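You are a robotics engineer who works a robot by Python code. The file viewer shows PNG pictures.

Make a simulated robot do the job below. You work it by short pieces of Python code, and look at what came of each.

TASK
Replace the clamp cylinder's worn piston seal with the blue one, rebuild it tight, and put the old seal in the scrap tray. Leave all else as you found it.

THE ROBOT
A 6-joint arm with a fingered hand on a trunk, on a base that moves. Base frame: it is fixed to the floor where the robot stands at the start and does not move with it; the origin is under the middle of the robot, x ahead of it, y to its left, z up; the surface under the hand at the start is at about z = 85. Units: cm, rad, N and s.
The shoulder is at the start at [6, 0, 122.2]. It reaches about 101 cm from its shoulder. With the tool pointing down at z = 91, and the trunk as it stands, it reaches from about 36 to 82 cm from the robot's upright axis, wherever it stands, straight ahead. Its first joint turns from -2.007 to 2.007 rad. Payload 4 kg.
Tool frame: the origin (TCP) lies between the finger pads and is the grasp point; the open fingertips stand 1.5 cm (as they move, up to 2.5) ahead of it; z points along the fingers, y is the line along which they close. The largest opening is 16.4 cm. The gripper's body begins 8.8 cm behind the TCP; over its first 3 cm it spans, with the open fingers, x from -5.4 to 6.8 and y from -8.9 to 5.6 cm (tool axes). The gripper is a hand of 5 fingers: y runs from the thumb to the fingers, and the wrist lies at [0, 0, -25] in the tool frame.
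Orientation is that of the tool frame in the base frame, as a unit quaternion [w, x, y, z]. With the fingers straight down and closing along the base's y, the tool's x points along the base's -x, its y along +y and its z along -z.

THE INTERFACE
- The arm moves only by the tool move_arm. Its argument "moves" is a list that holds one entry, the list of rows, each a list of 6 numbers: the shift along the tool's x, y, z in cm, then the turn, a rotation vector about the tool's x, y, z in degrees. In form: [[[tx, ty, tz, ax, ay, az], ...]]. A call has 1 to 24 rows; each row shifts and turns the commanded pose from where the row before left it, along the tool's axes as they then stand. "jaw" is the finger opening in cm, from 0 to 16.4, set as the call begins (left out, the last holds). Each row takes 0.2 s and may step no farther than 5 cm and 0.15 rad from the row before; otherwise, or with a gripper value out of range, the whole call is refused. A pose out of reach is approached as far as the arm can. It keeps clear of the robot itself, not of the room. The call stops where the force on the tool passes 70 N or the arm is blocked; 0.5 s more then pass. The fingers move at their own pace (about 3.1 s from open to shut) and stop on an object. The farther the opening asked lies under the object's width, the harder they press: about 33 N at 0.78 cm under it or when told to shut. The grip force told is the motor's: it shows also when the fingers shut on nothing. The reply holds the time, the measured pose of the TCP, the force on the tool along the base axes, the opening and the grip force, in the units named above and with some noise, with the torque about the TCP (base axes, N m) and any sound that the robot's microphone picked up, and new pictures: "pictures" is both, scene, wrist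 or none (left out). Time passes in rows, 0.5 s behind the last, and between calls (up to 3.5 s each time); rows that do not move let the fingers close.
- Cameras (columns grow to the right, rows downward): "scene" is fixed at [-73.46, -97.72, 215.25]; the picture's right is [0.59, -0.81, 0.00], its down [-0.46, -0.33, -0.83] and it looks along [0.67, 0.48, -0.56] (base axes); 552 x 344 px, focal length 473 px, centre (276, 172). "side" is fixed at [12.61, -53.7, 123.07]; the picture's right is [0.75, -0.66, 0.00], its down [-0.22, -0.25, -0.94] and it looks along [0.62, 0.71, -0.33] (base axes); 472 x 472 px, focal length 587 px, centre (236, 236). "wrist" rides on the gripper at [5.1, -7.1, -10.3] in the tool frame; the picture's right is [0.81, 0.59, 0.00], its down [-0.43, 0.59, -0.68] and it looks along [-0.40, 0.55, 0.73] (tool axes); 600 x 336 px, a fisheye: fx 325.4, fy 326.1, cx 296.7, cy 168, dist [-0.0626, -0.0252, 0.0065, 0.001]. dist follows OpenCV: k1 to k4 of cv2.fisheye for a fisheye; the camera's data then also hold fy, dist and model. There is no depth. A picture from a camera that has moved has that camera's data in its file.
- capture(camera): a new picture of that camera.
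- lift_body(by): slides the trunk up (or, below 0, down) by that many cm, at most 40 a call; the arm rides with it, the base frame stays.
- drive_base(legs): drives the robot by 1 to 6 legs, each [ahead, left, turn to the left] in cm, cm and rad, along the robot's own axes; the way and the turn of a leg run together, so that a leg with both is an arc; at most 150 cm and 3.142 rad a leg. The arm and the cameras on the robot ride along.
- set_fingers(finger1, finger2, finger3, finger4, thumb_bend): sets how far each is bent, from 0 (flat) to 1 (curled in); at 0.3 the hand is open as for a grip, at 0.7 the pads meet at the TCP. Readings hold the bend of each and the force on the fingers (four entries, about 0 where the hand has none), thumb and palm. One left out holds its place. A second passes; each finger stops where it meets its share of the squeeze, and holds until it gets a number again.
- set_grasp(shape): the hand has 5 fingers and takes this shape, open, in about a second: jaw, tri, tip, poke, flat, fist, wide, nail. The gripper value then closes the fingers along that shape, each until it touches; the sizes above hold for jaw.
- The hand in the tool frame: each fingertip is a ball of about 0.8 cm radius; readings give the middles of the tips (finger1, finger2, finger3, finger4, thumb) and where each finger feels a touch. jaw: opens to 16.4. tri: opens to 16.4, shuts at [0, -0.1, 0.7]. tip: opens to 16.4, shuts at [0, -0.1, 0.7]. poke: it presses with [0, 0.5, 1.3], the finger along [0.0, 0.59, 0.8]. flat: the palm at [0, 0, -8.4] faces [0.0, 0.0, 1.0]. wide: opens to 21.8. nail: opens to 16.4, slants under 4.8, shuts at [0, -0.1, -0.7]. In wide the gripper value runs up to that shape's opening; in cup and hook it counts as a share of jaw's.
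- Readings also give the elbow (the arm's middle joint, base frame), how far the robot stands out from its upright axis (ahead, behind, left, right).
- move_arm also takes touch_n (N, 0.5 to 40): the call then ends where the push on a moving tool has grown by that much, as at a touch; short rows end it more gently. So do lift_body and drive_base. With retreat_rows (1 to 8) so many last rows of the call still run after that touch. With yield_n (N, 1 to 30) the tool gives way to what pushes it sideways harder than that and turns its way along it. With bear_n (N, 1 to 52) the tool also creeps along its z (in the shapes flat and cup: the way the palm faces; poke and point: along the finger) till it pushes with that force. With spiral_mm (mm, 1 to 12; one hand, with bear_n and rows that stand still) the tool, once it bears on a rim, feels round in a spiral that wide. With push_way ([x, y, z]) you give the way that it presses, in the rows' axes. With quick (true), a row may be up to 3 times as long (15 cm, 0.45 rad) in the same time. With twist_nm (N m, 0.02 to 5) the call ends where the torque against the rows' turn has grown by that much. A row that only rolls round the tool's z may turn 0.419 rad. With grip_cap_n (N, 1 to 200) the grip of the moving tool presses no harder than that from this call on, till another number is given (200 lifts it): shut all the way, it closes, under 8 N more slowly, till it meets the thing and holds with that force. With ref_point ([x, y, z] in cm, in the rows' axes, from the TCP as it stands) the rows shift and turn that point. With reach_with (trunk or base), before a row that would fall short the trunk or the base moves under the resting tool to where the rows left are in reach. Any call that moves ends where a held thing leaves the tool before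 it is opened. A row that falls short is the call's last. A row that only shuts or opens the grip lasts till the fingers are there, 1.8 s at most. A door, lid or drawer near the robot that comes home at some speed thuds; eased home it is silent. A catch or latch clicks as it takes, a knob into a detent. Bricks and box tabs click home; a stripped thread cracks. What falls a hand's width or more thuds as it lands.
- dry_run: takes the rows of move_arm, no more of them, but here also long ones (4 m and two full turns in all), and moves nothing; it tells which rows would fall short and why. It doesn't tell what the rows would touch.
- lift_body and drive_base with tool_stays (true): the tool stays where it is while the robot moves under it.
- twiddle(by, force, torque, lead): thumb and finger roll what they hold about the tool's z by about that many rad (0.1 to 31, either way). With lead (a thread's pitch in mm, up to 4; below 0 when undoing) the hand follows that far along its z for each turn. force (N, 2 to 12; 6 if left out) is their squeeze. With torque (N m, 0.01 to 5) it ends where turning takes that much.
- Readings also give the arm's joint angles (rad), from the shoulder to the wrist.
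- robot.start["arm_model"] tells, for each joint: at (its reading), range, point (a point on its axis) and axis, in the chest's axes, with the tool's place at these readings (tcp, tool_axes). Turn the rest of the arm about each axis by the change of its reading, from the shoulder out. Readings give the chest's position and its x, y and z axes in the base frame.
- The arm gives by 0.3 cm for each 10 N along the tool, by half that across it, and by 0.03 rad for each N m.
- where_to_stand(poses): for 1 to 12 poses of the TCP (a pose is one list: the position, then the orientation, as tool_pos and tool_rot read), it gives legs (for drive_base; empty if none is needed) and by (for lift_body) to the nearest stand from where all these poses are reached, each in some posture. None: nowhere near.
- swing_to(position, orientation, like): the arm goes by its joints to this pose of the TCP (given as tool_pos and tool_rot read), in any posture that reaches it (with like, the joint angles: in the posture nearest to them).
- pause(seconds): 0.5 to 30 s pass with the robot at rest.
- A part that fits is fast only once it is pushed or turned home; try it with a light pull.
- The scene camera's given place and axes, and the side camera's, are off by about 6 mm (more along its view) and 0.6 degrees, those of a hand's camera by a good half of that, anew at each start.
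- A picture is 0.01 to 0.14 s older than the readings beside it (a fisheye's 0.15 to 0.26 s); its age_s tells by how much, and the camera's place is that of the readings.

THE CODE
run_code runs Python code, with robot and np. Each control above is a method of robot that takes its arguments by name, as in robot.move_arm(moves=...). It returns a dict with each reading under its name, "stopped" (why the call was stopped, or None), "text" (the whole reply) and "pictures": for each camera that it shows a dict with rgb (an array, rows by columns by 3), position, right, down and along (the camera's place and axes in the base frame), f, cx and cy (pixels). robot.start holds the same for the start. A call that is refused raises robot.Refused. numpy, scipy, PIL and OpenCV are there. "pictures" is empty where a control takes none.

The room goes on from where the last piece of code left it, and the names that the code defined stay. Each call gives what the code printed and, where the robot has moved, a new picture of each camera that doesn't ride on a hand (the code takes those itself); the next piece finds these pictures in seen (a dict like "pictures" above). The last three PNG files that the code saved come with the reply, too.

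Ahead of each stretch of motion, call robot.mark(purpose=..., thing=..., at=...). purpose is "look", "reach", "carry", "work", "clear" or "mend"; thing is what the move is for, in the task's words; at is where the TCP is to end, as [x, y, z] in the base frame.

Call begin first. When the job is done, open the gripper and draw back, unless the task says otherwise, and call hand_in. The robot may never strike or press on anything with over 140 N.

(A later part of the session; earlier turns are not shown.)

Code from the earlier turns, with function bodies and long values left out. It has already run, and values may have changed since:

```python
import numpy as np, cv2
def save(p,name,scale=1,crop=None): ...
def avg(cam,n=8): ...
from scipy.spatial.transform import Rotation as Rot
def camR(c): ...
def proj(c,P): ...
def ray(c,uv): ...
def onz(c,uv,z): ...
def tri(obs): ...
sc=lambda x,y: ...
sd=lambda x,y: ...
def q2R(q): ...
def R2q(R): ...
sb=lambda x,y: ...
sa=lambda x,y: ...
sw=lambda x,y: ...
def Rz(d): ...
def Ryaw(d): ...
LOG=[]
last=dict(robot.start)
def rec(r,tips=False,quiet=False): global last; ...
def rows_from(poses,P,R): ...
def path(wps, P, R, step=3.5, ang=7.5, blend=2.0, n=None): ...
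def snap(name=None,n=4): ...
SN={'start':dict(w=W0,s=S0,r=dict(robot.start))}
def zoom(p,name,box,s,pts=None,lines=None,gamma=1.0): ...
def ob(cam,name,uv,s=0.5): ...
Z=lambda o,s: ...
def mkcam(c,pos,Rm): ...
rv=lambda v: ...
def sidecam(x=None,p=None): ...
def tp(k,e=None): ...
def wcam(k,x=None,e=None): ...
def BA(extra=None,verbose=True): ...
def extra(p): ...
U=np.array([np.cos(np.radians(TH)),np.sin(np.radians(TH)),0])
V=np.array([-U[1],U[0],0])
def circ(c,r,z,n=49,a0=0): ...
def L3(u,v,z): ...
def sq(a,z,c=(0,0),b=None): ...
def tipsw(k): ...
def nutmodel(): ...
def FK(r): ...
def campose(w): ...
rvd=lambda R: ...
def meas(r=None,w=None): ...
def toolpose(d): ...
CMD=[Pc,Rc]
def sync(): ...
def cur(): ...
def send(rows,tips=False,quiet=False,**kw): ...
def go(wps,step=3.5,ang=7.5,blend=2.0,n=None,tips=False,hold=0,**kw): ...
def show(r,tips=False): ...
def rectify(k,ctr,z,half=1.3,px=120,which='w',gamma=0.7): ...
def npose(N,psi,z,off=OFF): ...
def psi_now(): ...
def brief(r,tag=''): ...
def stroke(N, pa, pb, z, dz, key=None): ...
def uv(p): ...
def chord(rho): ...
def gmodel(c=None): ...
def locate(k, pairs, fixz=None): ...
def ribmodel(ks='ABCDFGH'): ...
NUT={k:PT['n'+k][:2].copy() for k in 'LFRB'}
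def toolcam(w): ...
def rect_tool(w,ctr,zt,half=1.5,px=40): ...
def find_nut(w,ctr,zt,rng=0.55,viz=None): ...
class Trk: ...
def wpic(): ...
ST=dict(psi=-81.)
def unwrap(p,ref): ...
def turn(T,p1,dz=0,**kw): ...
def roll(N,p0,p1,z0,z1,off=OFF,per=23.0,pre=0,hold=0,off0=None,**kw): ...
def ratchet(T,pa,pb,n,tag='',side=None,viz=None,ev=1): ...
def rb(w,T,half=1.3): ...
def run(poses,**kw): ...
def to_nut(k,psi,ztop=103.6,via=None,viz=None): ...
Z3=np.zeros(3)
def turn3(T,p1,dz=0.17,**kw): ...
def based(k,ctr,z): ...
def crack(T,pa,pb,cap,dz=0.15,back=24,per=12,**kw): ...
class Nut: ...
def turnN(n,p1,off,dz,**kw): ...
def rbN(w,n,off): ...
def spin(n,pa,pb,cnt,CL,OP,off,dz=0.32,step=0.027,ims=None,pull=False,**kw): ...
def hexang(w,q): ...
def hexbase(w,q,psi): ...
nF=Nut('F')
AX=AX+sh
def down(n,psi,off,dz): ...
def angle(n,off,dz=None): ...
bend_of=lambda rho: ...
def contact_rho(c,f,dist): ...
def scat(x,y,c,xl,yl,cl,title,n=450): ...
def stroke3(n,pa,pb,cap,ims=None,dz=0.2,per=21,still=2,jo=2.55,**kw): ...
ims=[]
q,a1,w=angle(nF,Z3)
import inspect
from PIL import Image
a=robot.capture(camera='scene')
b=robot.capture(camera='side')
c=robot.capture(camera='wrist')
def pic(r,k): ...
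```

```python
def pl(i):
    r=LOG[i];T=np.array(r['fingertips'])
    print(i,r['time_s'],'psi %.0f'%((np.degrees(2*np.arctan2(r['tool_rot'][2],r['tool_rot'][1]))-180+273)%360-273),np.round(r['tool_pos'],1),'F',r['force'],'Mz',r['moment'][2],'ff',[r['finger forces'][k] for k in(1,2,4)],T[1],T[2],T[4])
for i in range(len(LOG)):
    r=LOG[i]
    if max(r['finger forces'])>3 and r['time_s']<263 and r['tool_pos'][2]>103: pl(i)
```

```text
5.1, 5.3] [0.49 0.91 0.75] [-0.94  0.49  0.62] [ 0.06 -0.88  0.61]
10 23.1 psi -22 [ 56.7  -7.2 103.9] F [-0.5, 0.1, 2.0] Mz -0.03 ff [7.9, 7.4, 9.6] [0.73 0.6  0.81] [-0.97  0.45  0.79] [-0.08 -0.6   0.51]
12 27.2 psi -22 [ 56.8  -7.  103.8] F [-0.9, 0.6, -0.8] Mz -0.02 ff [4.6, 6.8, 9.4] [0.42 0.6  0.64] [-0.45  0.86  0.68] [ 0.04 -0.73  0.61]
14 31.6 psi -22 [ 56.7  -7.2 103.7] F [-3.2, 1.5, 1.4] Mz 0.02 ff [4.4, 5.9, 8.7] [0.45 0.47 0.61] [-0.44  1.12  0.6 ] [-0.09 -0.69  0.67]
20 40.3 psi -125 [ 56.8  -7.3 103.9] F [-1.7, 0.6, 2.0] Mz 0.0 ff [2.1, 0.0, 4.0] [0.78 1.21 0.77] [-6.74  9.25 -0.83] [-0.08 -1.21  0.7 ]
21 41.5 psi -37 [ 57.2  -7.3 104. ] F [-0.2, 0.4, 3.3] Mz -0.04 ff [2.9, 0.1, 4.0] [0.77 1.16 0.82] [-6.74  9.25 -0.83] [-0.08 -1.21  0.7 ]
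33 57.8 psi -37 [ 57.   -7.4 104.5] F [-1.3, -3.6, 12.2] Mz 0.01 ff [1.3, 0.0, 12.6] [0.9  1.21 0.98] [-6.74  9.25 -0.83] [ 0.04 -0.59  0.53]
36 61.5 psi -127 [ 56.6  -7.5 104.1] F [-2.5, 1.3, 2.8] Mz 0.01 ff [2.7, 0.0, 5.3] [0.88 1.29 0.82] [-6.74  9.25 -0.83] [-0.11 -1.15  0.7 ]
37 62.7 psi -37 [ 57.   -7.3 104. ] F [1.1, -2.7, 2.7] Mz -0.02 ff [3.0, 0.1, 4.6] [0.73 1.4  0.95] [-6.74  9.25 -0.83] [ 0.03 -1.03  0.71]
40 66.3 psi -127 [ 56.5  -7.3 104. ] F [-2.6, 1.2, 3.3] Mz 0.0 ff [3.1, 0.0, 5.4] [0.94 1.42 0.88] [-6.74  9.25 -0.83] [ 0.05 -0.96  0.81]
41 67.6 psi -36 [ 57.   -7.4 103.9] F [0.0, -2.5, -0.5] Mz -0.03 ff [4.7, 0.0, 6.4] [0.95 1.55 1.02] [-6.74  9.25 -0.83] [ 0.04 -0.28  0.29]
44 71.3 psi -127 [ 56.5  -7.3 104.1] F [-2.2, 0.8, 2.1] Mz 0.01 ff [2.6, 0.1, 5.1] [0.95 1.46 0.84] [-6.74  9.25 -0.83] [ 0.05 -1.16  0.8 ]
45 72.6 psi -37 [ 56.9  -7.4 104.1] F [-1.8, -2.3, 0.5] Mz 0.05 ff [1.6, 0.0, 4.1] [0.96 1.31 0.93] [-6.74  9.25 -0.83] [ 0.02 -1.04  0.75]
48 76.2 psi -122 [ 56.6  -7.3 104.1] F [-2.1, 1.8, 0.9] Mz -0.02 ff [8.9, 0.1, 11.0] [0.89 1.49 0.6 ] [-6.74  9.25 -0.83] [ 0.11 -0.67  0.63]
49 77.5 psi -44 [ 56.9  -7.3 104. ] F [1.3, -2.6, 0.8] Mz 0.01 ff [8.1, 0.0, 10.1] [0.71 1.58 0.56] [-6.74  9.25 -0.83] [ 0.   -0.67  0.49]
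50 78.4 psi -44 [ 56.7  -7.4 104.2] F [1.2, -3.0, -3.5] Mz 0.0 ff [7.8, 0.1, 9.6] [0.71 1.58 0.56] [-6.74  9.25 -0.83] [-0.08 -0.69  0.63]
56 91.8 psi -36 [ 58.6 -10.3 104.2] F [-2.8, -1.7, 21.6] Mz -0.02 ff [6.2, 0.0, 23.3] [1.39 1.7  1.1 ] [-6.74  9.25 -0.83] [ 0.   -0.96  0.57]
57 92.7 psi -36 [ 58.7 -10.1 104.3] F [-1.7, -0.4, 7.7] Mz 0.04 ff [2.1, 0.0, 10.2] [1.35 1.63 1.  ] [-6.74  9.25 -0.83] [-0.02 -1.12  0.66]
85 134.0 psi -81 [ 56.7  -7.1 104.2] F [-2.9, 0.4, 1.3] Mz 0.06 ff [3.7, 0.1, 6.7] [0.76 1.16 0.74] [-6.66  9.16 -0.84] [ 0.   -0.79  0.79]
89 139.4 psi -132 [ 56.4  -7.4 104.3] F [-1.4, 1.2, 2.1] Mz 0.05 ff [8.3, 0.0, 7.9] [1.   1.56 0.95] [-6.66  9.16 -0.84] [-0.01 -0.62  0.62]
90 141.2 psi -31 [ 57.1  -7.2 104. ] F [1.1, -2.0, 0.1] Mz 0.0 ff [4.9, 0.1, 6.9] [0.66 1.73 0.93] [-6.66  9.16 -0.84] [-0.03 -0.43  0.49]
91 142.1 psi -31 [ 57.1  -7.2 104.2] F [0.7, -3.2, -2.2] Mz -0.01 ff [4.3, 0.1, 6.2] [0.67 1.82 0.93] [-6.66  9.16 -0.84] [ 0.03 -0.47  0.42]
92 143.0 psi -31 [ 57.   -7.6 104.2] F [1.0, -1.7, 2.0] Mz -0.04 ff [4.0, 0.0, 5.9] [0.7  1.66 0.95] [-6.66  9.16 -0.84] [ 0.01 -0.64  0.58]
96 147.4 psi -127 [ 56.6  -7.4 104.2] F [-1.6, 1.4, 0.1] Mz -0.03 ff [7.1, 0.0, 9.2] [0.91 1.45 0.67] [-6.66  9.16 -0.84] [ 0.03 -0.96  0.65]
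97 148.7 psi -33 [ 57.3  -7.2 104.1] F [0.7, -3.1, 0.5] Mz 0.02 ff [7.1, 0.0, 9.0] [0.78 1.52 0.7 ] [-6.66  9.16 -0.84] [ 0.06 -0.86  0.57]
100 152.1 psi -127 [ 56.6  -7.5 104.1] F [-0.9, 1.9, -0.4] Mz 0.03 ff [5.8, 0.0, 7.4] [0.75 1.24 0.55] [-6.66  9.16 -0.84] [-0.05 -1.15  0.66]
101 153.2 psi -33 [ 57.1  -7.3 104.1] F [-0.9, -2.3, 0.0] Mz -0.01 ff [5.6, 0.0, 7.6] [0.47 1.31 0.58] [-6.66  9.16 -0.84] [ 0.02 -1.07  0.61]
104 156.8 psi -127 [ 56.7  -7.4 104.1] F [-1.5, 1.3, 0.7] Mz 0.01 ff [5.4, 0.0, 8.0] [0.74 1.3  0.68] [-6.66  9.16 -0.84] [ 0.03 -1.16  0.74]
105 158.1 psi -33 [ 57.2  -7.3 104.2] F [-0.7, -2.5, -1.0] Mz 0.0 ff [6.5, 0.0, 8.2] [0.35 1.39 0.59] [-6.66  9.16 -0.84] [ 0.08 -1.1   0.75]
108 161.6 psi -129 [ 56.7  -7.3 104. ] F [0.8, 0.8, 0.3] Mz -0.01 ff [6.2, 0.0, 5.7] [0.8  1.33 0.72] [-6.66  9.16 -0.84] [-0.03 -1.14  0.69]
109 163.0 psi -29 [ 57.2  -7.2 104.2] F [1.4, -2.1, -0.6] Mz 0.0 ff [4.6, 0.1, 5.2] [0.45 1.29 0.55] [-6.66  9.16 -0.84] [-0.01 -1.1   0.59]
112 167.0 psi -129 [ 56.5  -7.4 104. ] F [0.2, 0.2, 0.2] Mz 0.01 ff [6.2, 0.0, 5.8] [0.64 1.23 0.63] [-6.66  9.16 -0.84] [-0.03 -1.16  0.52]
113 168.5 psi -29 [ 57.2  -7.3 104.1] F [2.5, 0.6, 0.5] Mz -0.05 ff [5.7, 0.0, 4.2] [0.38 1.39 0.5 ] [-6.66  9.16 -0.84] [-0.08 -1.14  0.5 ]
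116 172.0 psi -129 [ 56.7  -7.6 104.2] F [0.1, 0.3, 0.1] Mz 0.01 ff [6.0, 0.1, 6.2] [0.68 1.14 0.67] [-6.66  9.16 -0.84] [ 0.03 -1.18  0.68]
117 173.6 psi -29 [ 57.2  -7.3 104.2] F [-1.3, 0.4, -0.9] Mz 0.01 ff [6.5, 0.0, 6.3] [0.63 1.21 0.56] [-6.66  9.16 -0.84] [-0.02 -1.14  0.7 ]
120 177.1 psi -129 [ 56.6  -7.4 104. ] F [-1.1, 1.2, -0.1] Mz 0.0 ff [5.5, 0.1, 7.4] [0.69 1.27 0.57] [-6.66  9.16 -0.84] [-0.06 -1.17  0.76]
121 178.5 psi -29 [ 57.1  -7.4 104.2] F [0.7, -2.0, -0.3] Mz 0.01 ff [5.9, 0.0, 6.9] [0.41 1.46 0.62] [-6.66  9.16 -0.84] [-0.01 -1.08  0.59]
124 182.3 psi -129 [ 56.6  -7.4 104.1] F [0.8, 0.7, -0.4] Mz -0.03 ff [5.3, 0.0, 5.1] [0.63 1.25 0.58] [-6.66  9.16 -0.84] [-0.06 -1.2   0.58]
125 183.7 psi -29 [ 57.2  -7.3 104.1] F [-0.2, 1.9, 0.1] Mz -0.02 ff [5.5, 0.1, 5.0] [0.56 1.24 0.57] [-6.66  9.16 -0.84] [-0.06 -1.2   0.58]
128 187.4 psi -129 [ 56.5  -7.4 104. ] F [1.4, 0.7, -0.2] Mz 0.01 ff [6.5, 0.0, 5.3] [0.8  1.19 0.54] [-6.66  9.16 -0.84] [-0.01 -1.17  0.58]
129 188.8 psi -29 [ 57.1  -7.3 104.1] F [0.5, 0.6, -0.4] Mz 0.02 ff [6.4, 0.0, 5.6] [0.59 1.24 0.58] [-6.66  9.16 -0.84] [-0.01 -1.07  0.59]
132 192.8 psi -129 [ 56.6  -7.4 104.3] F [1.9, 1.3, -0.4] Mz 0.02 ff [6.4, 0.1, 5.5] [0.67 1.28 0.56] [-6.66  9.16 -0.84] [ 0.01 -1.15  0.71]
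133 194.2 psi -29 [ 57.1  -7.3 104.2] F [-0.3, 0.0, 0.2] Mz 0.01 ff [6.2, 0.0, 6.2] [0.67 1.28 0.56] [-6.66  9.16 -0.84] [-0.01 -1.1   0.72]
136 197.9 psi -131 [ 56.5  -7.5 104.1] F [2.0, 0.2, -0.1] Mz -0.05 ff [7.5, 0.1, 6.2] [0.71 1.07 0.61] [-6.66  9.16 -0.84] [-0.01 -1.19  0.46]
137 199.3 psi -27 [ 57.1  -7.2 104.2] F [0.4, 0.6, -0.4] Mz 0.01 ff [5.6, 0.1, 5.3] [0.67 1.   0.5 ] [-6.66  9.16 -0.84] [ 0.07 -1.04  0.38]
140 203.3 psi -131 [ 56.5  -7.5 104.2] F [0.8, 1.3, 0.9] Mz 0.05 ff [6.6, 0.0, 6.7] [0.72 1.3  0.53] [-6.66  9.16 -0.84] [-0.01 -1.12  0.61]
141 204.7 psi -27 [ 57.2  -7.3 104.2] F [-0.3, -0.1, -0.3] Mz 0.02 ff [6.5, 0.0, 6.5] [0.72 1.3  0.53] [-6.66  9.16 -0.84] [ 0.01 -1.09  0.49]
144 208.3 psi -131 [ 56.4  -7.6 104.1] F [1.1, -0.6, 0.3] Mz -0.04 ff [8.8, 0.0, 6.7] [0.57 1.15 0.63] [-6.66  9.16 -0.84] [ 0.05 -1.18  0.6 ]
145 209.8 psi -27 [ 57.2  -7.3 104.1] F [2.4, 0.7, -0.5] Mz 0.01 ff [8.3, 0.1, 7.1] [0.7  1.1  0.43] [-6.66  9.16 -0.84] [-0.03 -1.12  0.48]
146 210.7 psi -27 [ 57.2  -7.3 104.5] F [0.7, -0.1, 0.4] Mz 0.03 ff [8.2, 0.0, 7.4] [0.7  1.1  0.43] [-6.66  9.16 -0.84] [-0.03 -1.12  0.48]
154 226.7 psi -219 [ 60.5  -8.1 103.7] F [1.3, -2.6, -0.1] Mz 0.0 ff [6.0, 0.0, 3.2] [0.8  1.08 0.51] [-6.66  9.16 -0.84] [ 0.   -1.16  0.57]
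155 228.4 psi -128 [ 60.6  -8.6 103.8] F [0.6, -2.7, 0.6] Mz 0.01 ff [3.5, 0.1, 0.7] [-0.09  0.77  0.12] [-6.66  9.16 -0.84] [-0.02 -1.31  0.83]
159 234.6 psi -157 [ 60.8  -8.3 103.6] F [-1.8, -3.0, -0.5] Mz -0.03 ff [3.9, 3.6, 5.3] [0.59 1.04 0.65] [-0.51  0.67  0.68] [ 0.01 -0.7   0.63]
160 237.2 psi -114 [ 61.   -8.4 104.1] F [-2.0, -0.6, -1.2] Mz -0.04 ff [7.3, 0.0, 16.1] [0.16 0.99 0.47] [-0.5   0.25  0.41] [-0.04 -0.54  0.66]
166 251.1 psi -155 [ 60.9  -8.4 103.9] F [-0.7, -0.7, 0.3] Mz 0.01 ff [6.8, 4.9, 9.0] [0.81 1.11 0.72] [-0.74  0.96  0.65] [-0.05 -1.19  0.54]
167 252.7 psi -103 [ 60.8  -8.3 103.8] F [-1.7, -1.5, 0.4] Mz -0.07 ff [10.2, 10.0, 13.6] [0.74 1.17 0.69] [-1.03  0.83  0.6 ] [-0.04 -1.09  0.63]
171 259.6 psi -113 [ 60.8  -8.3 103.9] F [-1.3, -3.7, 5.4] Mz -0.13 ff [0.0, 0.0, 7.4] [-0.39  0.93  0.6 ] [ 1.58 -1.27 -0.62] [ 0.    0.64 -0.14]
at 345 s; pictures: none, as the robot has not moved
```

```python
for i in range(0,24):
    pl(i); 
    t=LOG[i]['text']; ex=[l for l in t.split('\n') if not any(l.startswith(k) for k in ['time_s','tool_','force','moment','grip_','grasp_','shape','bend','finger forces','fingertips','joint','elbow','trunk','robot x','stands','chest','mean','pictures'])]
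    if ex: print('     ',ex)
print(list(SN.keys()))
for i in (167,187,197,198,206,209): print(i,LOG[i]['text'].replace('\n',' | ')[:700])
```

```text
5] [0.59 0.44 0.46] [-0.6   1.15  0.83] [-0.05 -1.21  0.43]
      ['touch: [-, [0.19, 0.29, 0.45], -, -, [-0.25, -0.65, 0.49]]', 'fingers rolled: -0.297', 'strokes: 1']
5 14.6 psi -45 [ 56.9  -7.2 103.9] F [-0.2, 0.7, -0.3] Mz 0.01 ff [0.0, 0.1, 0.1] [1.35 1.68 0.62] [-1.25  1.79  0.77] [ 0.01 -2.14  0.6 ]
6 15.5 psi -66 [ 57.   -7.3 103.7] F [-0.5, -0.1, 0.0] Mz 0.04 ff [0.0, 0.0, 0.1] [0.89 1.31 0.5 ] [-1.    1.2   0.51] [ 0.01 -1.6   0.38]
7 16.8 psi -66 [ 57.   -7.1 103.8] F [0.5, -2.0, 5.2] Mz 0.0 ff [4.9, 3.7, 7.4] [0.47 0.86 0.65] [-0.62  0.7   0.46] [ 0.04 -0.8   0.47]
      ['touch: [-, [0.4, 0.57, 0.56], [-0.37, 0.44, 0.52], -, [-0.04, -0.59, 0.48]]']
8 18.0 psi -24 [ 56.8  -7.2 104. ] F [1.3, -1.5, 0.6] Mz -0.07 ff [6.3, 5.1, 5.3] [0.49 0.91 0.75] [-0.94  0.49  0.62] [ 0.06 -0.88  0.61]
      ['touch: [-, [0.37, 0.71, 0.72], [-0.56, 0.51, 0.66], -, [0.1, -0.56, 0.62]]']
9 20.4 psi -67 [ 56.7  -7.2 103.6] F [0.6, -0.1, 2.7] Mz 0.01 ff [0.1, 0.2, 0.0] [1.37 1.61 0.75] [-1.2   1.71  0.68] [-0.02 -2.02  0.74]
10 23.1 psi -22 [ 56.7  -7.2 103.9] F [-0.5, 0.1, 2.0] Mz -0.03 ff [7.9, 7.4, 9.6] [0.73 0.6  0.81] [-0.97  0.45  0.79] [-0.08 -0.6   0.51]
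      ['touch: [-, [0.45, 0.55, 0.82], [-0.77, 0.5, 0.88], -, [-0.02, -0.4, 0.76]]']
11 25.5 psi -67 [ 56.8  -7.2 103.7] F [-0.2, 0.2, 0.1] Mz 0.06 ff [0.0, 0.6, 0.1] [1.2  1.71 0.67] [-1.19  1.73  0.59] [ 0.03 -2.04  0.66]
      ['touch: [-, -, [-2.24, 2.91, 0.2], -, -]']
12 27.2 psi -22 [ 56.8  -7.  103.8] F [-0.9, 0.6, -0.8] Mz -0.02 ff [4.6, 6.8, 9.4] [0.42 0.6  0.64] [-0.45  0.86  0.68] [ 0.04 -0.73  0.61]
      ['touch: [-, [0.16, 0.47, 0.64], [-0.41, 0.61, 1.02], -, [0.03, -0.54, 0.59]]']
13 29.5 psi -67 [ 56.8  -7.1 103.8] F [-0.3, -0.4, 1.4] Mz 0.01 ff [0.1, 0.2, 0.1] [1.23 1.78 0.72] [-1.28  1.67  0.65] [-0.01 -2.05  0.66]
14 31.6 psi -22 [ 56.7  -7.2 103.7] F [-3.2, 1.5, 1.4] Mz 0.02 ff [4.4, 5.9, 8.7] [0.45 0.47 0.61] [-0.44  1.12  0.6 ] [-0.09 -0.69  0.67]
      ['touch: [-, [0.15, 0.26, 0.74], [-0.64, 0.68, 1.16], -, [-0.02, -0.53, 0.61]]']
15 33.4 psi -67 [ 56.9  -7.1 103.8] F [2.0, 2.3, 0.0] Mz 0.08 ff [0.1, 0.0, 0.0] [1.22 1.69 0.62] [-0.99  1.91  0.64] [ 0.01 -2.04  0.71]
16 34.6 psi -38 [ 56.8  -7.2 103.9] F [-0.6, 0.1, 0.5] Mz -0.02 ff [0.0, 0.0, 0.0] [1.24 1.59 0.68] [-1.22  1.6   0.7 ] [ 0.01 -2.04  0.71]
17 35.9 psi -38 [ 56.8  -7.2 103.9] F [0.1, -0.8, 0.5] Mz 0.01 ff [0.0, 0.0, 0.0] [1.04 1.52 0.72] [-2.42  3.37  1.2 ] [ 0.   -1.81  0.69]
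18 37.9 psi -38 [ 56.8  -7.2 103.9] F [-0.2, -0.5, 0.2] Mz 0.04 ff [0.0, 0.0, 0.1] [1.04 1.52 0.72] [-5.02  6.92  0.83] [ 0.   -1.81  0.69]
19 39.3 psi -125 [ 56.8  -7.4 103.9] F [0.1, -0.7, -0.7] Mz -0.03 ff [0.0, 0.0, 0.1] [1.04 1.52 0.72] [-6.48  9.02 -0.68] [ 0.   -1.81  0.69]
20 40.3 psi -125 [ 56.8  -7.3 103.9] F [-1.7, 0.6, 2.0] Mz 0.0 ff [2.1, 0.0, 4.0] [0.78 1.21 0.77] [-6.74  9.25 -0.83] [-0.08 -1.21  0.7 ]
      ['touch: [-, [0.62, 0.59, 0.81], -, -, [0.23, -0.69, 0.68]]']
21 41.5 psi -37 [ 57.2  -7.3 104. ] F [-0.2, 0.4, 3.3] Mz -0.04 ff [2.9, 0.1, 4.0] [0.77 1.16 0.82] [-6.74  9.25 -0.83] [-0.08 -1.21  0.7 ]
      ['touch: [-, [0.58, 0.57, 0.71], -, -, [0.12, -0.56, 0.73]]']
22 42.7 psi -37 [ 57.1  -7.2 103.7] F [-0.4, -0.4, -0.5] Mz 0.0 ff [0.1, 0.2, 0.0] [0.99 1.45 0.64] [-6.74  9.25 -0.83] [-0.02 -1.92  0.69]
23 45.2 psi -127 [ 56.7  -7.2 103.9] F [0.8, -0.5, 0.1] Mz -0.01 ff [0.1, 0.0, 0.1] [1.   1.5  0.62] [-6.74  9.25 -0.83] [-0.02 -1.92  0.69]
['start', 'h1', 'nL1', 'nL2', 'nL3', 'nL3b', 'nL4', 'nL5', 'nL6', 'a0', 'a1', 'a2', 'a3', 'b0', 'b1', 'b2', 'b3', 'b4', 'c0', 'c1', 'c2', 'c3', 'c4', 'c5', 'd0', 'd1', 'd2', 'd3', 'g0', 'g1', 'g2', 'g3', 'g4', 'g5', 'g6', 'g7', 'g8', 'g9', 'w0', 'w1', 'w2', 'e0', 'e1', 'e2', 'n0', 'B1', 'B2', 'B3', 'B4', 'B5', 'B6', 'T0', 'T1', 'F0']
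167 time_s: 252.7 | tool_pos: [60.83, -8.29, 103.75] | tool_rot: [-0.001, 0.782, 0.623, -0.002] | force: [-1.7, -1.5, 0.4] | mean force: [-1.11, -1.87, 0.01] | moment: [0.0, 0.0, -0.07] | grip_width: 0.95 | grasp_force: 13.8 | shape: tip | bend: [0.18, 0.67, 0.68, 0.26, 0.68] | finger forces: [0.0, 10.2, 10.0, 0.0, 13.6, 0.1] | fingertips: [[9.78, -3.19, 0.07], [0.74, 1.17, 0.69], [-1.03, 0.83, 0.6], [-8.97, -2.86, 0.53], [-0.04, -1.09, 0.63]] | touch: [-, [0.41, 0.64, 0.7], [-0.44, 0.53, 0.55], -, [0.05, -0.72, 0.56]] | joint angles: [0.152, 0.529, 0.0, 1.705, -0.002, 0.911, 0.073] | elbow: [26.98, -3.14, 150.77] | joints allow a turn about the tool's z of: [2.793, -2.967] | trunk travel left (
187 time_s: 281.7 | tool_pos: [60.86, -8.15, 103.78] | tool_rot: [-0.002, 0.943, -0.333, -0.002] | force: [2.4, 0.0, -0.2] | mean force: [0.74, -1.01, 0.07] | moment: [0.0, -0.04, -0.02] | grip_width: 10.69 | grasp_force: 12.7 | shape: fingers | bend: [0.0, 0.68, 0.1, 0.09, 0.69] | finger forces: [0.1, 11.7, 0.0, 0.0, 12.7, 0.1] | fingertips: [[11.73, -3.81, -1.51], [0.68, 1.27, 0.44], [-6.76, 9.35, -0.77], [-10.92, -3.55, -0.88], [-0.01, -0.98, 0.68]] | touch: [-, [0.61, 0.84, 0.44], -, -, [-0.01, -0.43, 0.7]] | joint angles: [0.152, 0.52, 0.0, 1.714, 0.007, 0.908, 2.096] | elbow: [26.6, -3.22, 150.78] | trunk travel left (down, up): [-75.0, 24.0] | robot x, y, heading: [0.28, -0.12, 0.001] | s
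197 time_s: 297.7 | tool_pos: [55.74, -11.03, 104.02] | tool_rot: [-0.002, 0.995, -0.105, -0.001] | force: [-3.2, 0.5, 2.9] | mean force: [-1.76, 0.23, 1.98] | moment: [-0.08, 0.05, -0.02] | grip_width: 10.1 | grasp_force: 13.8 | shape: fingers | bend: [0.0, 0.66, 0.65, 0.68, 0.7] | finger forces: [0.0, 6.6, 6.3, 4.3, 9.6, 0.1] | fingertips: [[11.26, -3.63, -0.98], [0.8, 1.14, 0.89], [-0.92, 1.31, 0.93], [-1.15, -0.42, 0.7], [-0.02, -0.89, 0.68]] | touch: [-, [0.39, 0.77, 0.8], [-0.49, 0.89, 0.86], [-0.72, -0.03, 0.7], [-0.02, -0.36, 0.69]] | joint angles: [0.222, 0.419, 0.0, 1.873, 0.007, 0.85, 1.552] | elbow: [23.53, -3.86, 152.78] | trunk travel left (down, up): [-75.0, 24.0] | robot x, y, he
198 time_s: 298.7 | tool_pos: [55.6, -10.9, 104.06] | tool_rot: [0.0, 0.992, 0.123, 0.0] | force: [1.6, 1.3, 2.5] | mean force: [1.28, 0.73, 2.15] | moment: [-0.07, 0.01, -0.12] | grip_width: 10.1 | grasp_force: 15.2 | shape: fingers | bend: [0.0, 0.66, 0.64, 0.68, 0.7] | finger forces: [0.0, 7.6, 6.3, 5.4, 12.1, 0.0] | fingertips: [[11.26, -3.63, -0.98], [0.5, 1.3, 0.79], [-1.04, 1.26, 0.91], [-1.07, -0.53, 0.62], [-0.05, -0.76, 0.68]] | touch: [-, [0.34, 0.8, 0.83], [-0.9, 0.69, 0.91], [-0.81, -0.09, 0.69], [-0.26, -0.4, 0.68]] | joint angles: [0.216, 0.415, 0.0, 1.878, -0.002, 0.846, 1.108] | elbow: [23.44, -3.76, 152.87] | joints allow a turn about the tool's z of: [1.92, -4.014] | trunk tra
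206 time_s: 315.7 | tool_pos: [55.9, -11.07, 103.77] | tool_rot: [0.0, 0.969, 0.247, 0.0] | force: [-1.1, -0.1, -0.4] | mean force: [0.76, 0.67, -0.07] | moment: [0.01, 0.01, 0.01] | grip_width: 1.18 | grasp_force: 0.0 | shape: tip | bend: [0.28, 0.68, 0.66, 0.26, 0.67] | finger forces: [0.0, 0.3, 0.7, 0.0, 0.5, 0.0] | fingertips: [[8.88, -2.97, 0.54], [0.73, 1.04, 0.61], [-1.04, 1.07, 0.7], [-8.98, -2.89, 0.51], [0.0, -1.33, 0.58]] | touch: [-, [1.4, 0.8, 0.89], [-0.63, 0.62, 0.72], -, [-0.11, -0.73, 0.54]] | joint angles: [0.22, 0.422, 0.0, 1.874, 0.0, 0.845, 0.852] | elbow: [23.49, -3.89, 152.85] | trunk travel left (down, up): [-75.0, 24.0] | robot x, y, heading: [0.28, -0.12, 0.001] | stand
209 time_s: 325.4 | tool_pos: [55.63, -10.93, 103.92] | tool_rot: [-0.003, 0.952, 0.307, -0.002] | force: [-0.7, 0.3, -0.2] | mean force: [0.87, 0.66, 0.55] | moment: [-0.01, 0.03, -0.02] | grip_width: 0.7 | grasp_force: 0.0 | shape: tip | bend: [0.24, 0.69, 0.66, 0.23, 0.68] | finger forces: [0.1, 0.7, 0.1, 0.0, 0.3, 0.1] | fingertips: [[9.31, -2.94, 0.28], [0.72, 0.82, 0.62], [-1.04, 1.05, 0.77], [-9.35, -2.92, 0.36], [-0.05, -0.99, 0.6]] | touch: [-, [1.05, 0.76, 0.81], -, -, [-0.11, -0.62, 0.59]] | joint angles: [0.22, 0.419, 0.0, 1.874, 0.005, 0.85, 0.723] | elbow: [23.57, -3.95, 152.58] | trunk travel left (down, up): [-75.0, 24.0] | robot x, y, heading: [0.28, -0.12, 0.001] | stands out:
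at 345 s; pictures: none, as the robot has not moved
```

```python
from scipy.optimize import least_squares
AM=robot.start['arm_model']; AMp=np.array(AM['point']); AMa=np.array(AM['axis']); AMat=np.array(AM['at']); AMr=np.array(AM['range']); JI=[0,1,3,4,5,6]
def fkq(q,chest=(0.25,-0.02,122.24),pts=False):
    R=np.eye(3); t=np.zeros(3); out=[]
    for i in JI:
        out.append(R@AMp[i]+t+chest)
        Ri=Rot.from_rotvec(AMa[i]/np.linalg.norm(AMa[i])*(q[i]-AMat[i])).as_matrix(); ti=AMp[i]-Ri@AMp[i]
        t=R@ti+t; R=R@Ri
    P=R@np.array(AM['tcp'])+t+chest; Rt=R@np.array(AM['tool_axes']).T
    return (P,Rt,out) if pts else (P,Rt)
def ik(P,R,q0,chest=(0.25,-0.02,122.24)):
    q=np.array(q0,float)
    def f(x):
        q[JI]=x; p,r=fkq(q,chest); return np.r_[(p-P)/10,Rot.from_matrix(r@R.T).as_rotvec()]
    s=least_squares(f,q[JI].copy(),method='lm'); q[JI]=s.x; return q.copy(),np.abs(s.fun).max()
def ikpath(poses,q0=None,chest=None,every=1,pr=True):
    q=np.array(last['joint angles'] if q0 is None else q0,float); chest=np.array(last['chest position']) if chest is None else chest; Q=[]
    for i,(P,R) in enumerate(poses):
        q,e=ik(P,R,q,chest); Q.append(q); m=np.minimum(q-AMr[:,0],AMr[:,1]-q)[JI]
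        if pr and (i%every==0 or i==len(poses)-1 or m.min()<0.03): print(i,np.round(q[JI],2),'LIM' if m.min()<0.03 else '','err' if e>1e-3 else '')
    return np.array(Q)
print(fkq(last['joint angles'])[0],last['tool_pos'])
def Rlean(lean,th,gap_tool,gap_low):
    # hand leaning by th toward base direction lean; tool direction gap_tool points to the low (True) or high side
    psi=(lean if gap_low else lean+180)-180+gap_tool
    ax=np.array([-np.sin(np.radians(lean)),np.cos(np.radians(lean)),0])
    return Rot.from_rotvec(ax*np.radians(th)).as_matrix()@Ryaw(psi)
Q3=np.array([-0.36,-0.11,0.65])
P0,R0=cur()
for k,low in(('F',False),('F',True),('B',True)):
    print(k,low)
    N=np.r_[NUT[k],103.1]
    R1=Rlean(-115,55,18,low); print(R1[:,2])
    wps=[(P0+[0,0,5],Ryaw(-135 if not low else -260)),(N-R1@Q3+[0,0,5],R1)]
    for l in(-130,-145,-160,-175): R=Rlean(l,55,18,low); wps.append((N-R@Q3,R))
    ikpath(path(wps,P0,R0,blend=0.1),every=3)
```

```text
[ 55.57 -11.37 104.05] [55.64, -11.2, 103.85]
F False
[ 0.35  0.74 -0.57]
0 [ 0.22  0.42  1.88 -0.    0.85  1.52]  
3 [ 0.22  0.39  1.87 -0.    0.89  1.13]  
6 [ 0.22  0.36  1.85 -0.    0.93  0.75]  
9 [0.3  0.3  1.92 0.21 0.86 0.25]  
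12 [ 0.46  0.31  1.98  0.66  0.88 -0.43]  
15 [ 0.59  0.44  1.95  0.95  1.11 -0.96]  
18 [ 0.64  0.52  2.05  1.21  1.06 -1.22]  
21 [ 0.6   0.41  2.3   1.66  0.84 -1.35]  
24 [ 0.46  0.31  2.48  2.32  0.69 -1.57]  
25 [ 0.42  0.3   2.5   2.45  0.67 -1.62]  
F True
[ 0.35  0.74 -0.57]
0 [ 0.22  0.42  1.88 -0.    0.85  1.65]  
3 [ 0.22  0.39  1.87 -0.    0.88  2.03]  
6 [ 0.22  0.37  1.86 -0.    0.92  2.42]  
9 [0.24 0.34 1.85 0.06 0.95 2.7 ]  
12 [0.43 0.37 1.88 0.51 0.99 2.36]  
15 [0.58 0.47 1.9  0.88 1.14 2.09]  
18 [0.65 0.53 2.05 1.21 1.06 1.91]  
21 [0.61 0.42 2.3  1.67 0.85 1.77]  
24 [0.46 0.32 2.49 2.33 0.71 1.55]  
25 [0.43 0.31 2.51 2.46 0.69 1.5 ]  
B True
[ 0.35  0.74 -0.57]
0 [ 0.22  0.42  1.88 -0.    0.85  1.65]  
3 [ 0.22  0.39  1.87 -0.    0.88  2.03]  
6 [ 0.22  0.37  1.86 -0.    0.92  2.42]  
9 [0.24 0.35 1.84 0.06 0.95 2.71]  
12 [0.39 0.41 1.82 0.51 0.99 2.4 ]  
15 [0.5  0.53 1.8  0.9  1.12 2.16]  
18 [0.54 0.59 1.95 1.27 1.02 1.98]  
21 [0.48 0.48 2.2  1.75 0.79 1.83]  
24 [0.33 0.39 2.37 2.45 0.63 1.55]  
25 [0.29 0.38 2.39 2.59 0.62 1.49]
at 345 s; pictures: none, as the robot has not moved
```

```python
def tpose(N3,lean,th=55,low=False,Q=Q3,gap=18,back=0,up=0):
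    R=Rlean(lean,th,gap,low); return np.array(N3,float)-R@(Q+[0,0,back])+[0,0,up],R
NF=np.r_[nF.xy+[0.08,0.08],103.2]
robot.mark(purpose='reach',thing='tie-rod nut',at=[float(x) for x in tpose(NF,-170)[0]])
rec(robot.set_fingers(finger1=.05,finger2=.05,finger3=.65,finger4=.05,thumb_bend=.65),True)
P0,R0=cur()
wps=[(P0+[0,0,2.2],Ryaw(-186)),tpose(NF,-125,25,back=2.5,up=0.5),tpose(NF,-135,50,back=2.3,up=0.4),tpose(NF,-160,55,back=1.8,up=0.3)]
ps=path(wps,P0,R0,step=1.0,blend=0.5); ikpath(ps,every=3)
print(robot.dry_run(moves=[rows_from(ps,P0,R0)[:24]])['text'])
```

```text
t 345.9 P [ 55.66 -11.19 103.85] rv [ -0.5    0.17 167.03] F [-0.3, 0.7, 0.1] M [0.01, 0.0, 0.02] w 10.41 g 0.0 ff [0.1, 0.1, 0.0, 0.1, 0.0, 0.0] STOP: None
   tips [[11.57, -3.81, -1.36], [3.12, 4.17, 1.09], [-1.12, 1.49, 0.59], [-11.86, -3.92, -1.73], [-0.01, -1.89, 0.76]] bend [0.0, 0.48, 0.65, 0.0, 0.65] j [0.222, 0.414, 0.0, 1.885, 0.0, 0.836, 1.573]
   extra {'mean force': [-0.16, 0.06, -0.06]}
0 [ 0.22  0.41  1.88 -0.    0.85  1.56]  
3 [0.23 0.36 1.9  0.03 0.84 1.28]  
6 [0.28 0.31 1.98 0.18 0.74 0.76]  
9 [0.35 0.3  2.01 0.38 0.72 0.19]  
12 [ 0.42  0.32  2.01  0.55  0.79 -0.36]  
15 [ 0.54  0.35  2.07  0.92  0.84 -0.84]  
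18 [ 0.64  0.36  2.24  1.39  0.87 -1.19]  
21 [ 0.58  0.3   2.43  1.89  0.76 -1.39]  
every row is in reach
fingertips at the last pose, as now bent (base frame): [[55.5, -3.4, 114.1], [58.1, -13.4, 108.0], [54.6, -13.3, 104.4], [45.7, -14.7, 95.9], [53.4, -9.9, 104.3]]
at 346 s; pictures: scene, side
```

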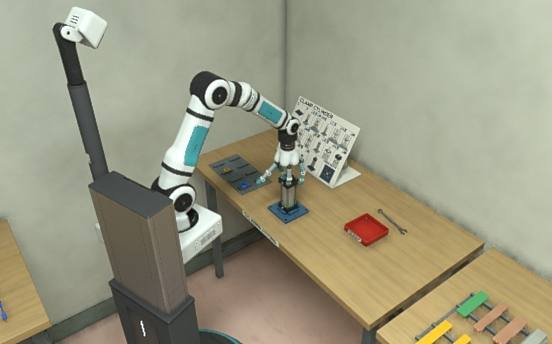

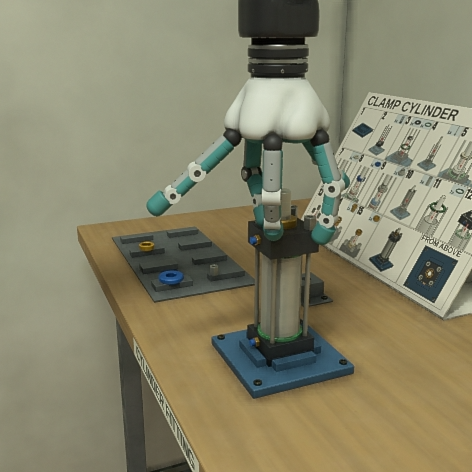

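```python
from scipy.optimize import brentq
FA=[342,54,126,198,270]; FL=(5.6,3.6,1.75); FB=np.array([4.9,-9.4])
def fchain(r,z):
    d=np.array([r,z])-FB; D=min(np.linalg.norm(d),sum(FL)-0.01)
    def ch(b):
        a=np.array([0,-b,-1.4*b]); return np.cumsum(np.c_[np.sin(a),np.cos(a)]*np.array(FL)[:,None],0)
    b=brentq(lambda b:np.linalg.norm(ch(b)[-1])-D,0,2); c=ch(b); t=np.arctan2(d[0],d[1])-np.arctan2(c[-1][0],c[-1][1])
    c=c@np.array([[np.cos(t),-np.sin(t)],[np.sin(t),np.cos(t)]]); return np.vstack([FB,FB+c])
def ztip(r): return float(np.interp(r,[0.8,1.2,1.8,3,5.2,7,8.5,9.3,10.3,11.5,12.4],[0.5,0.65,0.68,0.95,1.15,1.15,0.83,0.5,0.07,-0.8,-1.6]))
def handpts(rs,flatz=False):
    pts=[];rad=[];nm=[]
    for i,(a,r) in enumerate(zip(FA,rs)):
        c=fchain(r,0.7 if (flatz and r<9.1) else ztip(r)); e=np.array([np.cos(np.radians(a)),np.sin(np.radians(a))])
        for j in range(3):
            for s in np.linspace(0,1,(7,5,4)[j])[1:]:
                p=c[j]+(c[j+1]-c[j])*s; pts.append(np.r_[e*p[0],p[1]]); rad.append((1.0,0.92,0.8)[j]); nm.append('%s.%d'%('1234T'[i],j+(s==1 and j==2)))
    for a in range(0,360,30):
        for r,z,q in((4.0,-10.0,1.6),(2.0,-10.0,1.6),(3.5,-13,1.8)): pts.append([r*np.cos(np.radians(a)),r*np.sin(np.radians(a)),z]); rad.append(q); nm.append('palm')
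    pts+= [[0,0,-10],[5.6,-7.8,-11.3]]; rad+=[1.6,2.5]; nm+=['palm','cam']
    return np.array(pts),np.array(rad),nm
def sd_cyl(c,r,z0,z1):
    def f(p):
        a=np.linalg.norm(p[:,:2]-np.array(c)[:2],axis=1)-r; b=np.abs(p[:,2]-(z0+z1)/2)-(z1-z0)/2
        return np.hypot(np.maximum(a,0),np.maximum(b,0))+np.minimum(np.maximum(a,b),0)
    return f
def sd_box(c,hu,hv,z0,z1):
    def f(p):
        d=p[:,:2]-np.array(c)[:2]; q=np.c_[np.abs(d@U[:2])-hu,np.abs(d@V[:2])-hv,np.abs(p[:,2]-(z0+z1)/2)-(z1-z0)/2]
        return np.linalg.norm(np.maximum(q,0),axis=1)+np.minimum(q.max(1),0)
    return f
OB={'rod':sd_cyl(AX,.8,100,106.3),'gland':sd_cyl(AX,1.5,102,103.1),'head':sd_box(AX,2.95,2.95,99.7,102.2),'body':sd_box(AX,2.45,2.45,86,100),'port':sd_box(L3(-3.8,0,0),1.0,.6,100.3,101.6),'table':lambda p:p[:,2]-85.3}
for k in 'LFRB': OB['n'+k]=sd_cyl(NUT[k],.72,102,103.6)
def clear(poses,rs,ob=None,skip=(),lim=0.6,flatz=False):
    ob=ob or OB; H,rad,nm=handpts(rs,flatz); res={}
    for i,(P,R) in enumerate(poses):
        W=P+H@R.T
        for k,f in ob.items():
            if k in skip: continue
            d=f(W)-rad; j=d.argmin()
            if k not in res or d[j]<res[k][0]: res[k]=(round(float(d[j]),2),nm[j],i)
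    print({k:v for k,v in res.items() if v[0]<lim}); return min(v[0] for v in res.values())
print(fchain(2.07,.7),fchain(11.5,-.8))
clear(ps[:8],[11.5,6,1.9,11.5,1.9]); clear(ps[8:],[11.5,9,1.9,11.5,1.9]);
for k,N in(('F',NF),('B',np.r_[NUT['B'],103.2])):
  for l in(-185,-175,-160,-145,-130,-115,-105): print(k,l,end=' '); clear([tpose(N,l)],[11.5,11.5,1.8,11.5,1.8],skip=['n'+k])
```

```text
[[ 4.9  -9.4 ]
 [ 4.92 -3.8 ]
 [ 3.2  -0.64]
 [ 2.07  0.7 ]] [[ 4.9  -9.4 ]
 [ 8.87 -5.46]
 [10.74 -2.38]
 [11.5  -0.8 ]]
{'gland': (0.11, 'T.3', 0), 'nL': (0.45, 'T.2', 0), 'nF': (0.2, '3.3', 0)}
{}
F -185 {'gland': (0.27, 'T.3', 0), 'head': (0.04, 'T.3', 0)}
F -175 {'gland': (0.56, 'T.3', 0), 'head': (0.04, 'T.3', 0)}
F -160 {'head': (0.07, 'T.3', 0)}
F -145 {'head': (0.05, '3.3', 0)}
F -130 {'gland': (0.5, '3.3', 0), 'head': (0.04, '3.3', 0)}
F -115 {'gland': (0.06, '3.3', 0), 'head': (0.04, '3.3', 0)}
F -105 {'rod': (0.46, '3.3', 0), 'gland': (-0.24, '3.3', 0), 'head': (0.04, '3.3', 0), 'nR': (0.14, '3.1', 0)}
B -185 {'rod': (-0.03, '3.1', 0), 'gland': (-0.45, '3.1', 0), 'head': (0.04, '3.3', 0), 'nF': (0.52, '3.1', 0), 'nR': (-0.2, '3.1', 0)}
B -175 {'rod': (0.49, '3.1', 0), 'gland': (-0.1, '3.1', 0), 'head': (0.04, '3.3', 0), 'nR': (-0.63, '3.1', 0)}
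B -160 {'gland': (0.57, '3.1', 0), 'head': (0.06, '3.3', 0), 'body': (0.56, '4.3', 0), 'nL': (-0.21, 'T.1', 0), 'nR': (-0.66, '3.1', 0)}
B -145 {'gland': (0.48, 'T.1', 0), 'head': (0.05, 'T.3', 0), 'nL': (-0.66, 'T.1', 0), 'nR': (-0.15, '3.1', 0)}
B -130 {'rod': (0.38, 'T.1', 0), 'gland': (-0.19, 'T.1', 0), 'head': (0.04, 'T.3', 0), 'nL': (-0.6, 'T.1', 0)}
B -115 {'rod': (-0.39, 'T.1', 0), 'gland': (-0.54, 'T.2', 0), 'head': (0.04, 'T.3', 0), 'nL': (0.05, 'T.1', 0), 'nF': (0.15, 'T.1', 0)}
B -105 {'rod': (-0.91, 'T.1', 0), 'gland': (-0.7, 'T.2', 0), 'head': (0.04, 'T.3', 0), 'nL': (0.54, 'T.1', 0), 'nF': (0.02, 'T.1', 0)}
at 346 s; pictures: none, as the robot has not moved
```

```python
r=run(ps,tips=True)
def rectw(c,a,ctr,z,half=1.3,px=80):
    n=int(2*half*px); g=(np.arange(n)+.5)/px-half; X,Y=np.meshgrid(g,g)
    uvp=(proj(c,np.c_[ctr[0]-Y.ravel(),ctr[1]-X.ravel(),np.full(n*n,z)])-0.5).astype(np.float32)
    return cv2.remap(a,uvp[:,0].reshape(n,n),uvp[:,1].reshape(n,n),cv2.INTER_CUBIC)
def topmodel(ks='FRB'):
    M=[circ(AX,0.8,106.1),circ(AX,1.5,103.1),sq(2.95,102.2)]
    for k in 'LFRB': M+=[circ(NUT[k],0.7,103.6,25)] if k in ks else []; M+=[circ(NUT[k],0.27,103.5,13)]
    return M
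def dense(L,n=8): 
    L=np.array(L); return np.vstack([np.linspace(L[i],L[i+1],n if len(L)<8 else 2) for i in range(len(L)-1)])
def views(k,M,box=(180,20,440,240),sbox=(215,165,345,275),sw=4,ss=7):
    zoom(SN[k]['w'],'a.png',box,sw,pts=proj(wcam(k),tipsw(k)),lines=[proj(wcam(k),dense(m)) for m in M],gamma=.7)
    zoom(SN[k]['s'],'b.png',sbox,ss,pts=proj(sidecam(),tipsw(k)),lines=[proj(sidecam(),dense(m)) for m in M],gamma=.7)
snap('tF0'); views('tF0',topmodel()); print(tp('tF0')[0]-CMD[0])
```

```text
t 350.7 P [ 53.76 -11.63 105.32] rv [  70.68    1.22 -128.19] F [0.6, -0.7, 0.2] M [-0.01, -0.01, 0.04] w 10.69 g 0.2 ff [0.1, 0.0, 0.0, 0.0, 0.0, 0.1] STOP: None
   tips [[11.77, -3.77, -1.77], [6.83, 9.3, -0.94], [-1.12, 1.49, 0.59], [-11.86, -3.92, -1.73], [-0.01, -1.89, 0.76]] bend [0.0, 0.09, 0.65, 0.0, 0.65] j [0.581, 0.291, 0.0, 2.426, 1.881, 0.763, -1.388]
[-0.09  0.11  0.11]
at 351 s; pictures: scene, side, a.png, b.png
```

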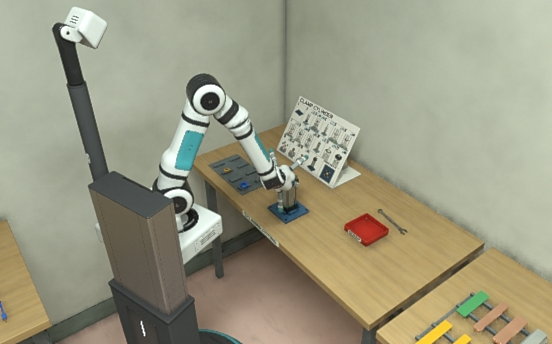

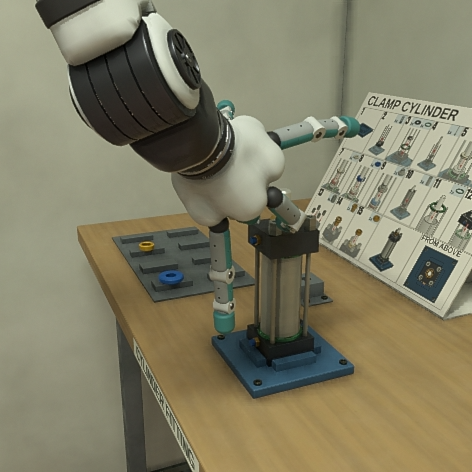

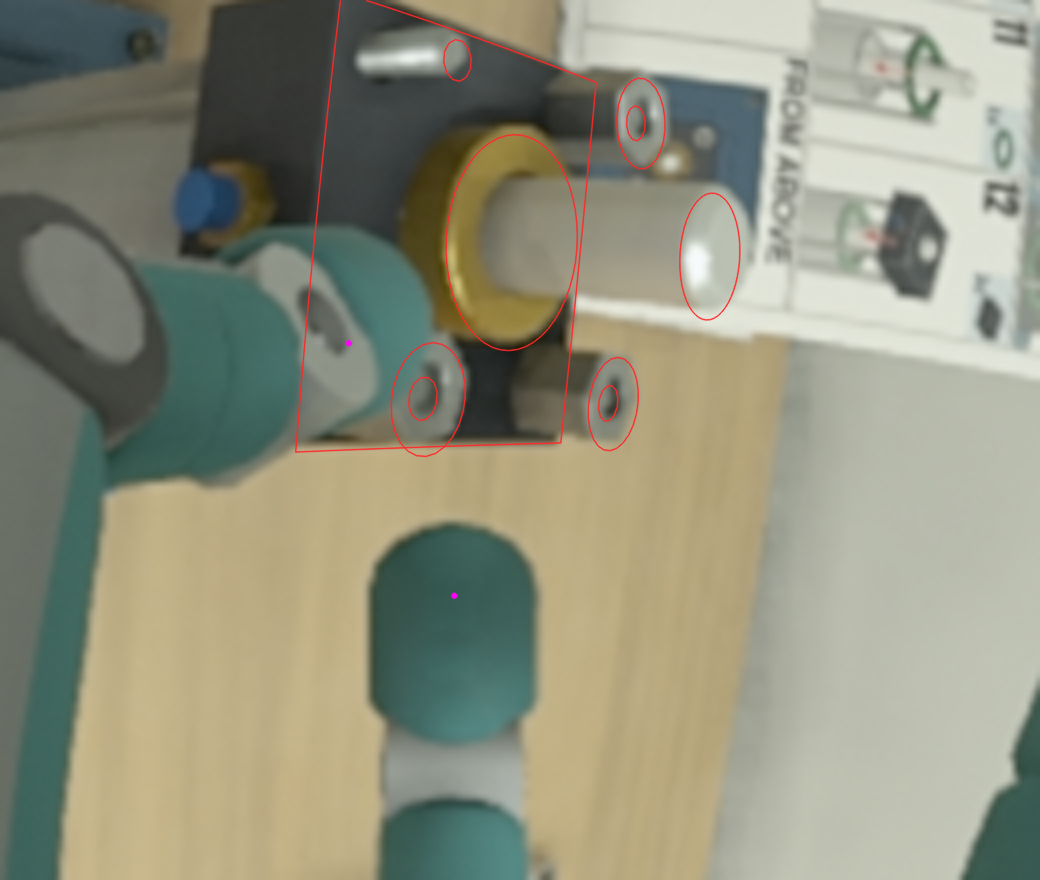

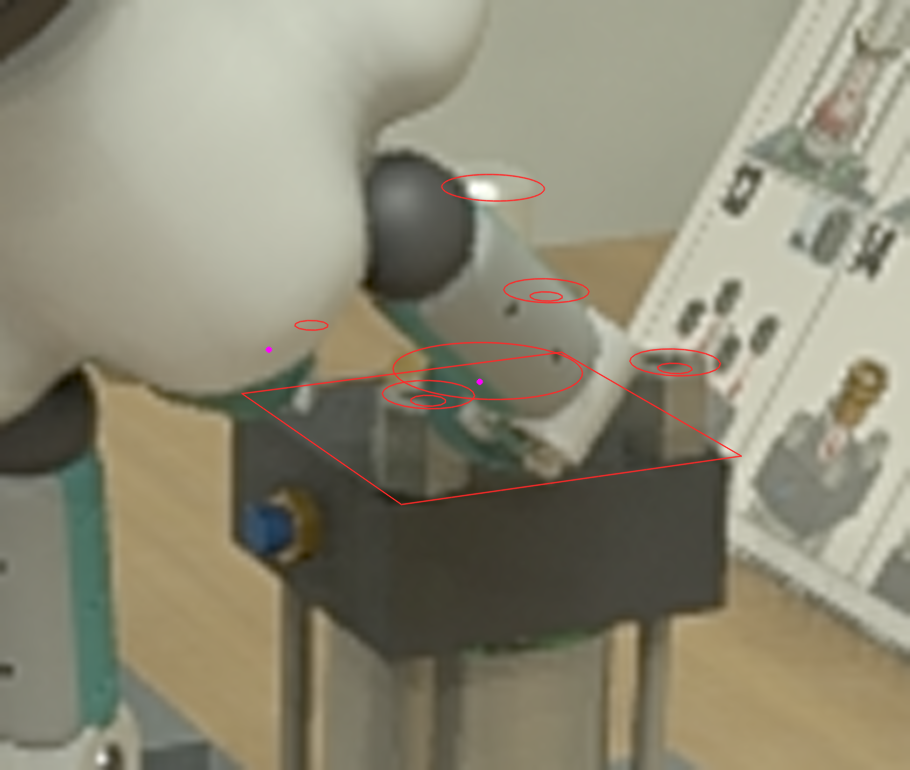

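```python
NF=np.r_[NUT['F']+np.array([0.0,0.02]),103.17]
r=go([tpose(NF,-172,back=0.8,up=0.15),tpose(NF,-178)],step=0.6,ang=6,blend=.3,tips=True)
print(r.get('touch'))
if max(r['finger forces'])<2:
    send([[0]*6],grip_cap_n=56,quiet=True)
    r=rec(robot.set_fingers(finger3=.72,thumb_bend=.683),True); print(r.get('touch'))
snap('tF1'); views('tF1',topmodel()); print(tp('tF1')[0]-CMD[0])
```

```text
t 352.3 P [ 55.09 -11.08 103.88] rv [  75.12  -10.66 -143.19] F [-0.4, 0.6, 1.2] M [0.04, -0.01, 0.03] w 10.7 g 0.0 ff [0.0, 0.0, 0.0, 0.0, 0.1, 0.0] STOP: None
   tips [[11.77, -3.77, -1.77], [6.83, 9.3, -0.94], [-1.12, 1.49, 0.59], [-11.86, -3.92, -1.73], [0.05, -1.77, 0.64]] bend [0.0, 0.09, 0.65, 0.0, 0.65] j [0.396, 0.284, 0.0, 2.515, 2.546, 0.663, -1.655]
None
t 354.2 P [ 55.26 -11.2  103.79] rv [  75.32  -10.67 -143.08] F [2.0, -1.2, 4.2] M [0.0, 0.0, -0.03] w 10.61 g 5.4 ff [0.0, 0.0, 8.6, 0.0, 2.2, 0.1] STOP: None
   tips [[11.63, -3.82, -1.54], [6.83, 9.3, -0.94], [0.28, 0.2, 0.13], [-11.12, -3.57, -0.97], [0.04, -1.25, 0.6]] bend [0.0, 0.09, 0.74, 0.03, 0.67] j [0.398, 0.284, 0.0, 2.513, 2.548, 0.663, -1.656]
   extra {'mean force': [0.24, -1.02, 2.06], 'touch': [None, None, [-0.07, 0.01, 0.79], None, [-0.06, -0.81, 0.55]]}
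[None, None, [-0.07, 0.01, 0.79], None, [-0.06, -0.81, 0.55]]
[ 0.   -0.12  0.04]
at 354 s; pictures: scene, side, a.png, b.png
```

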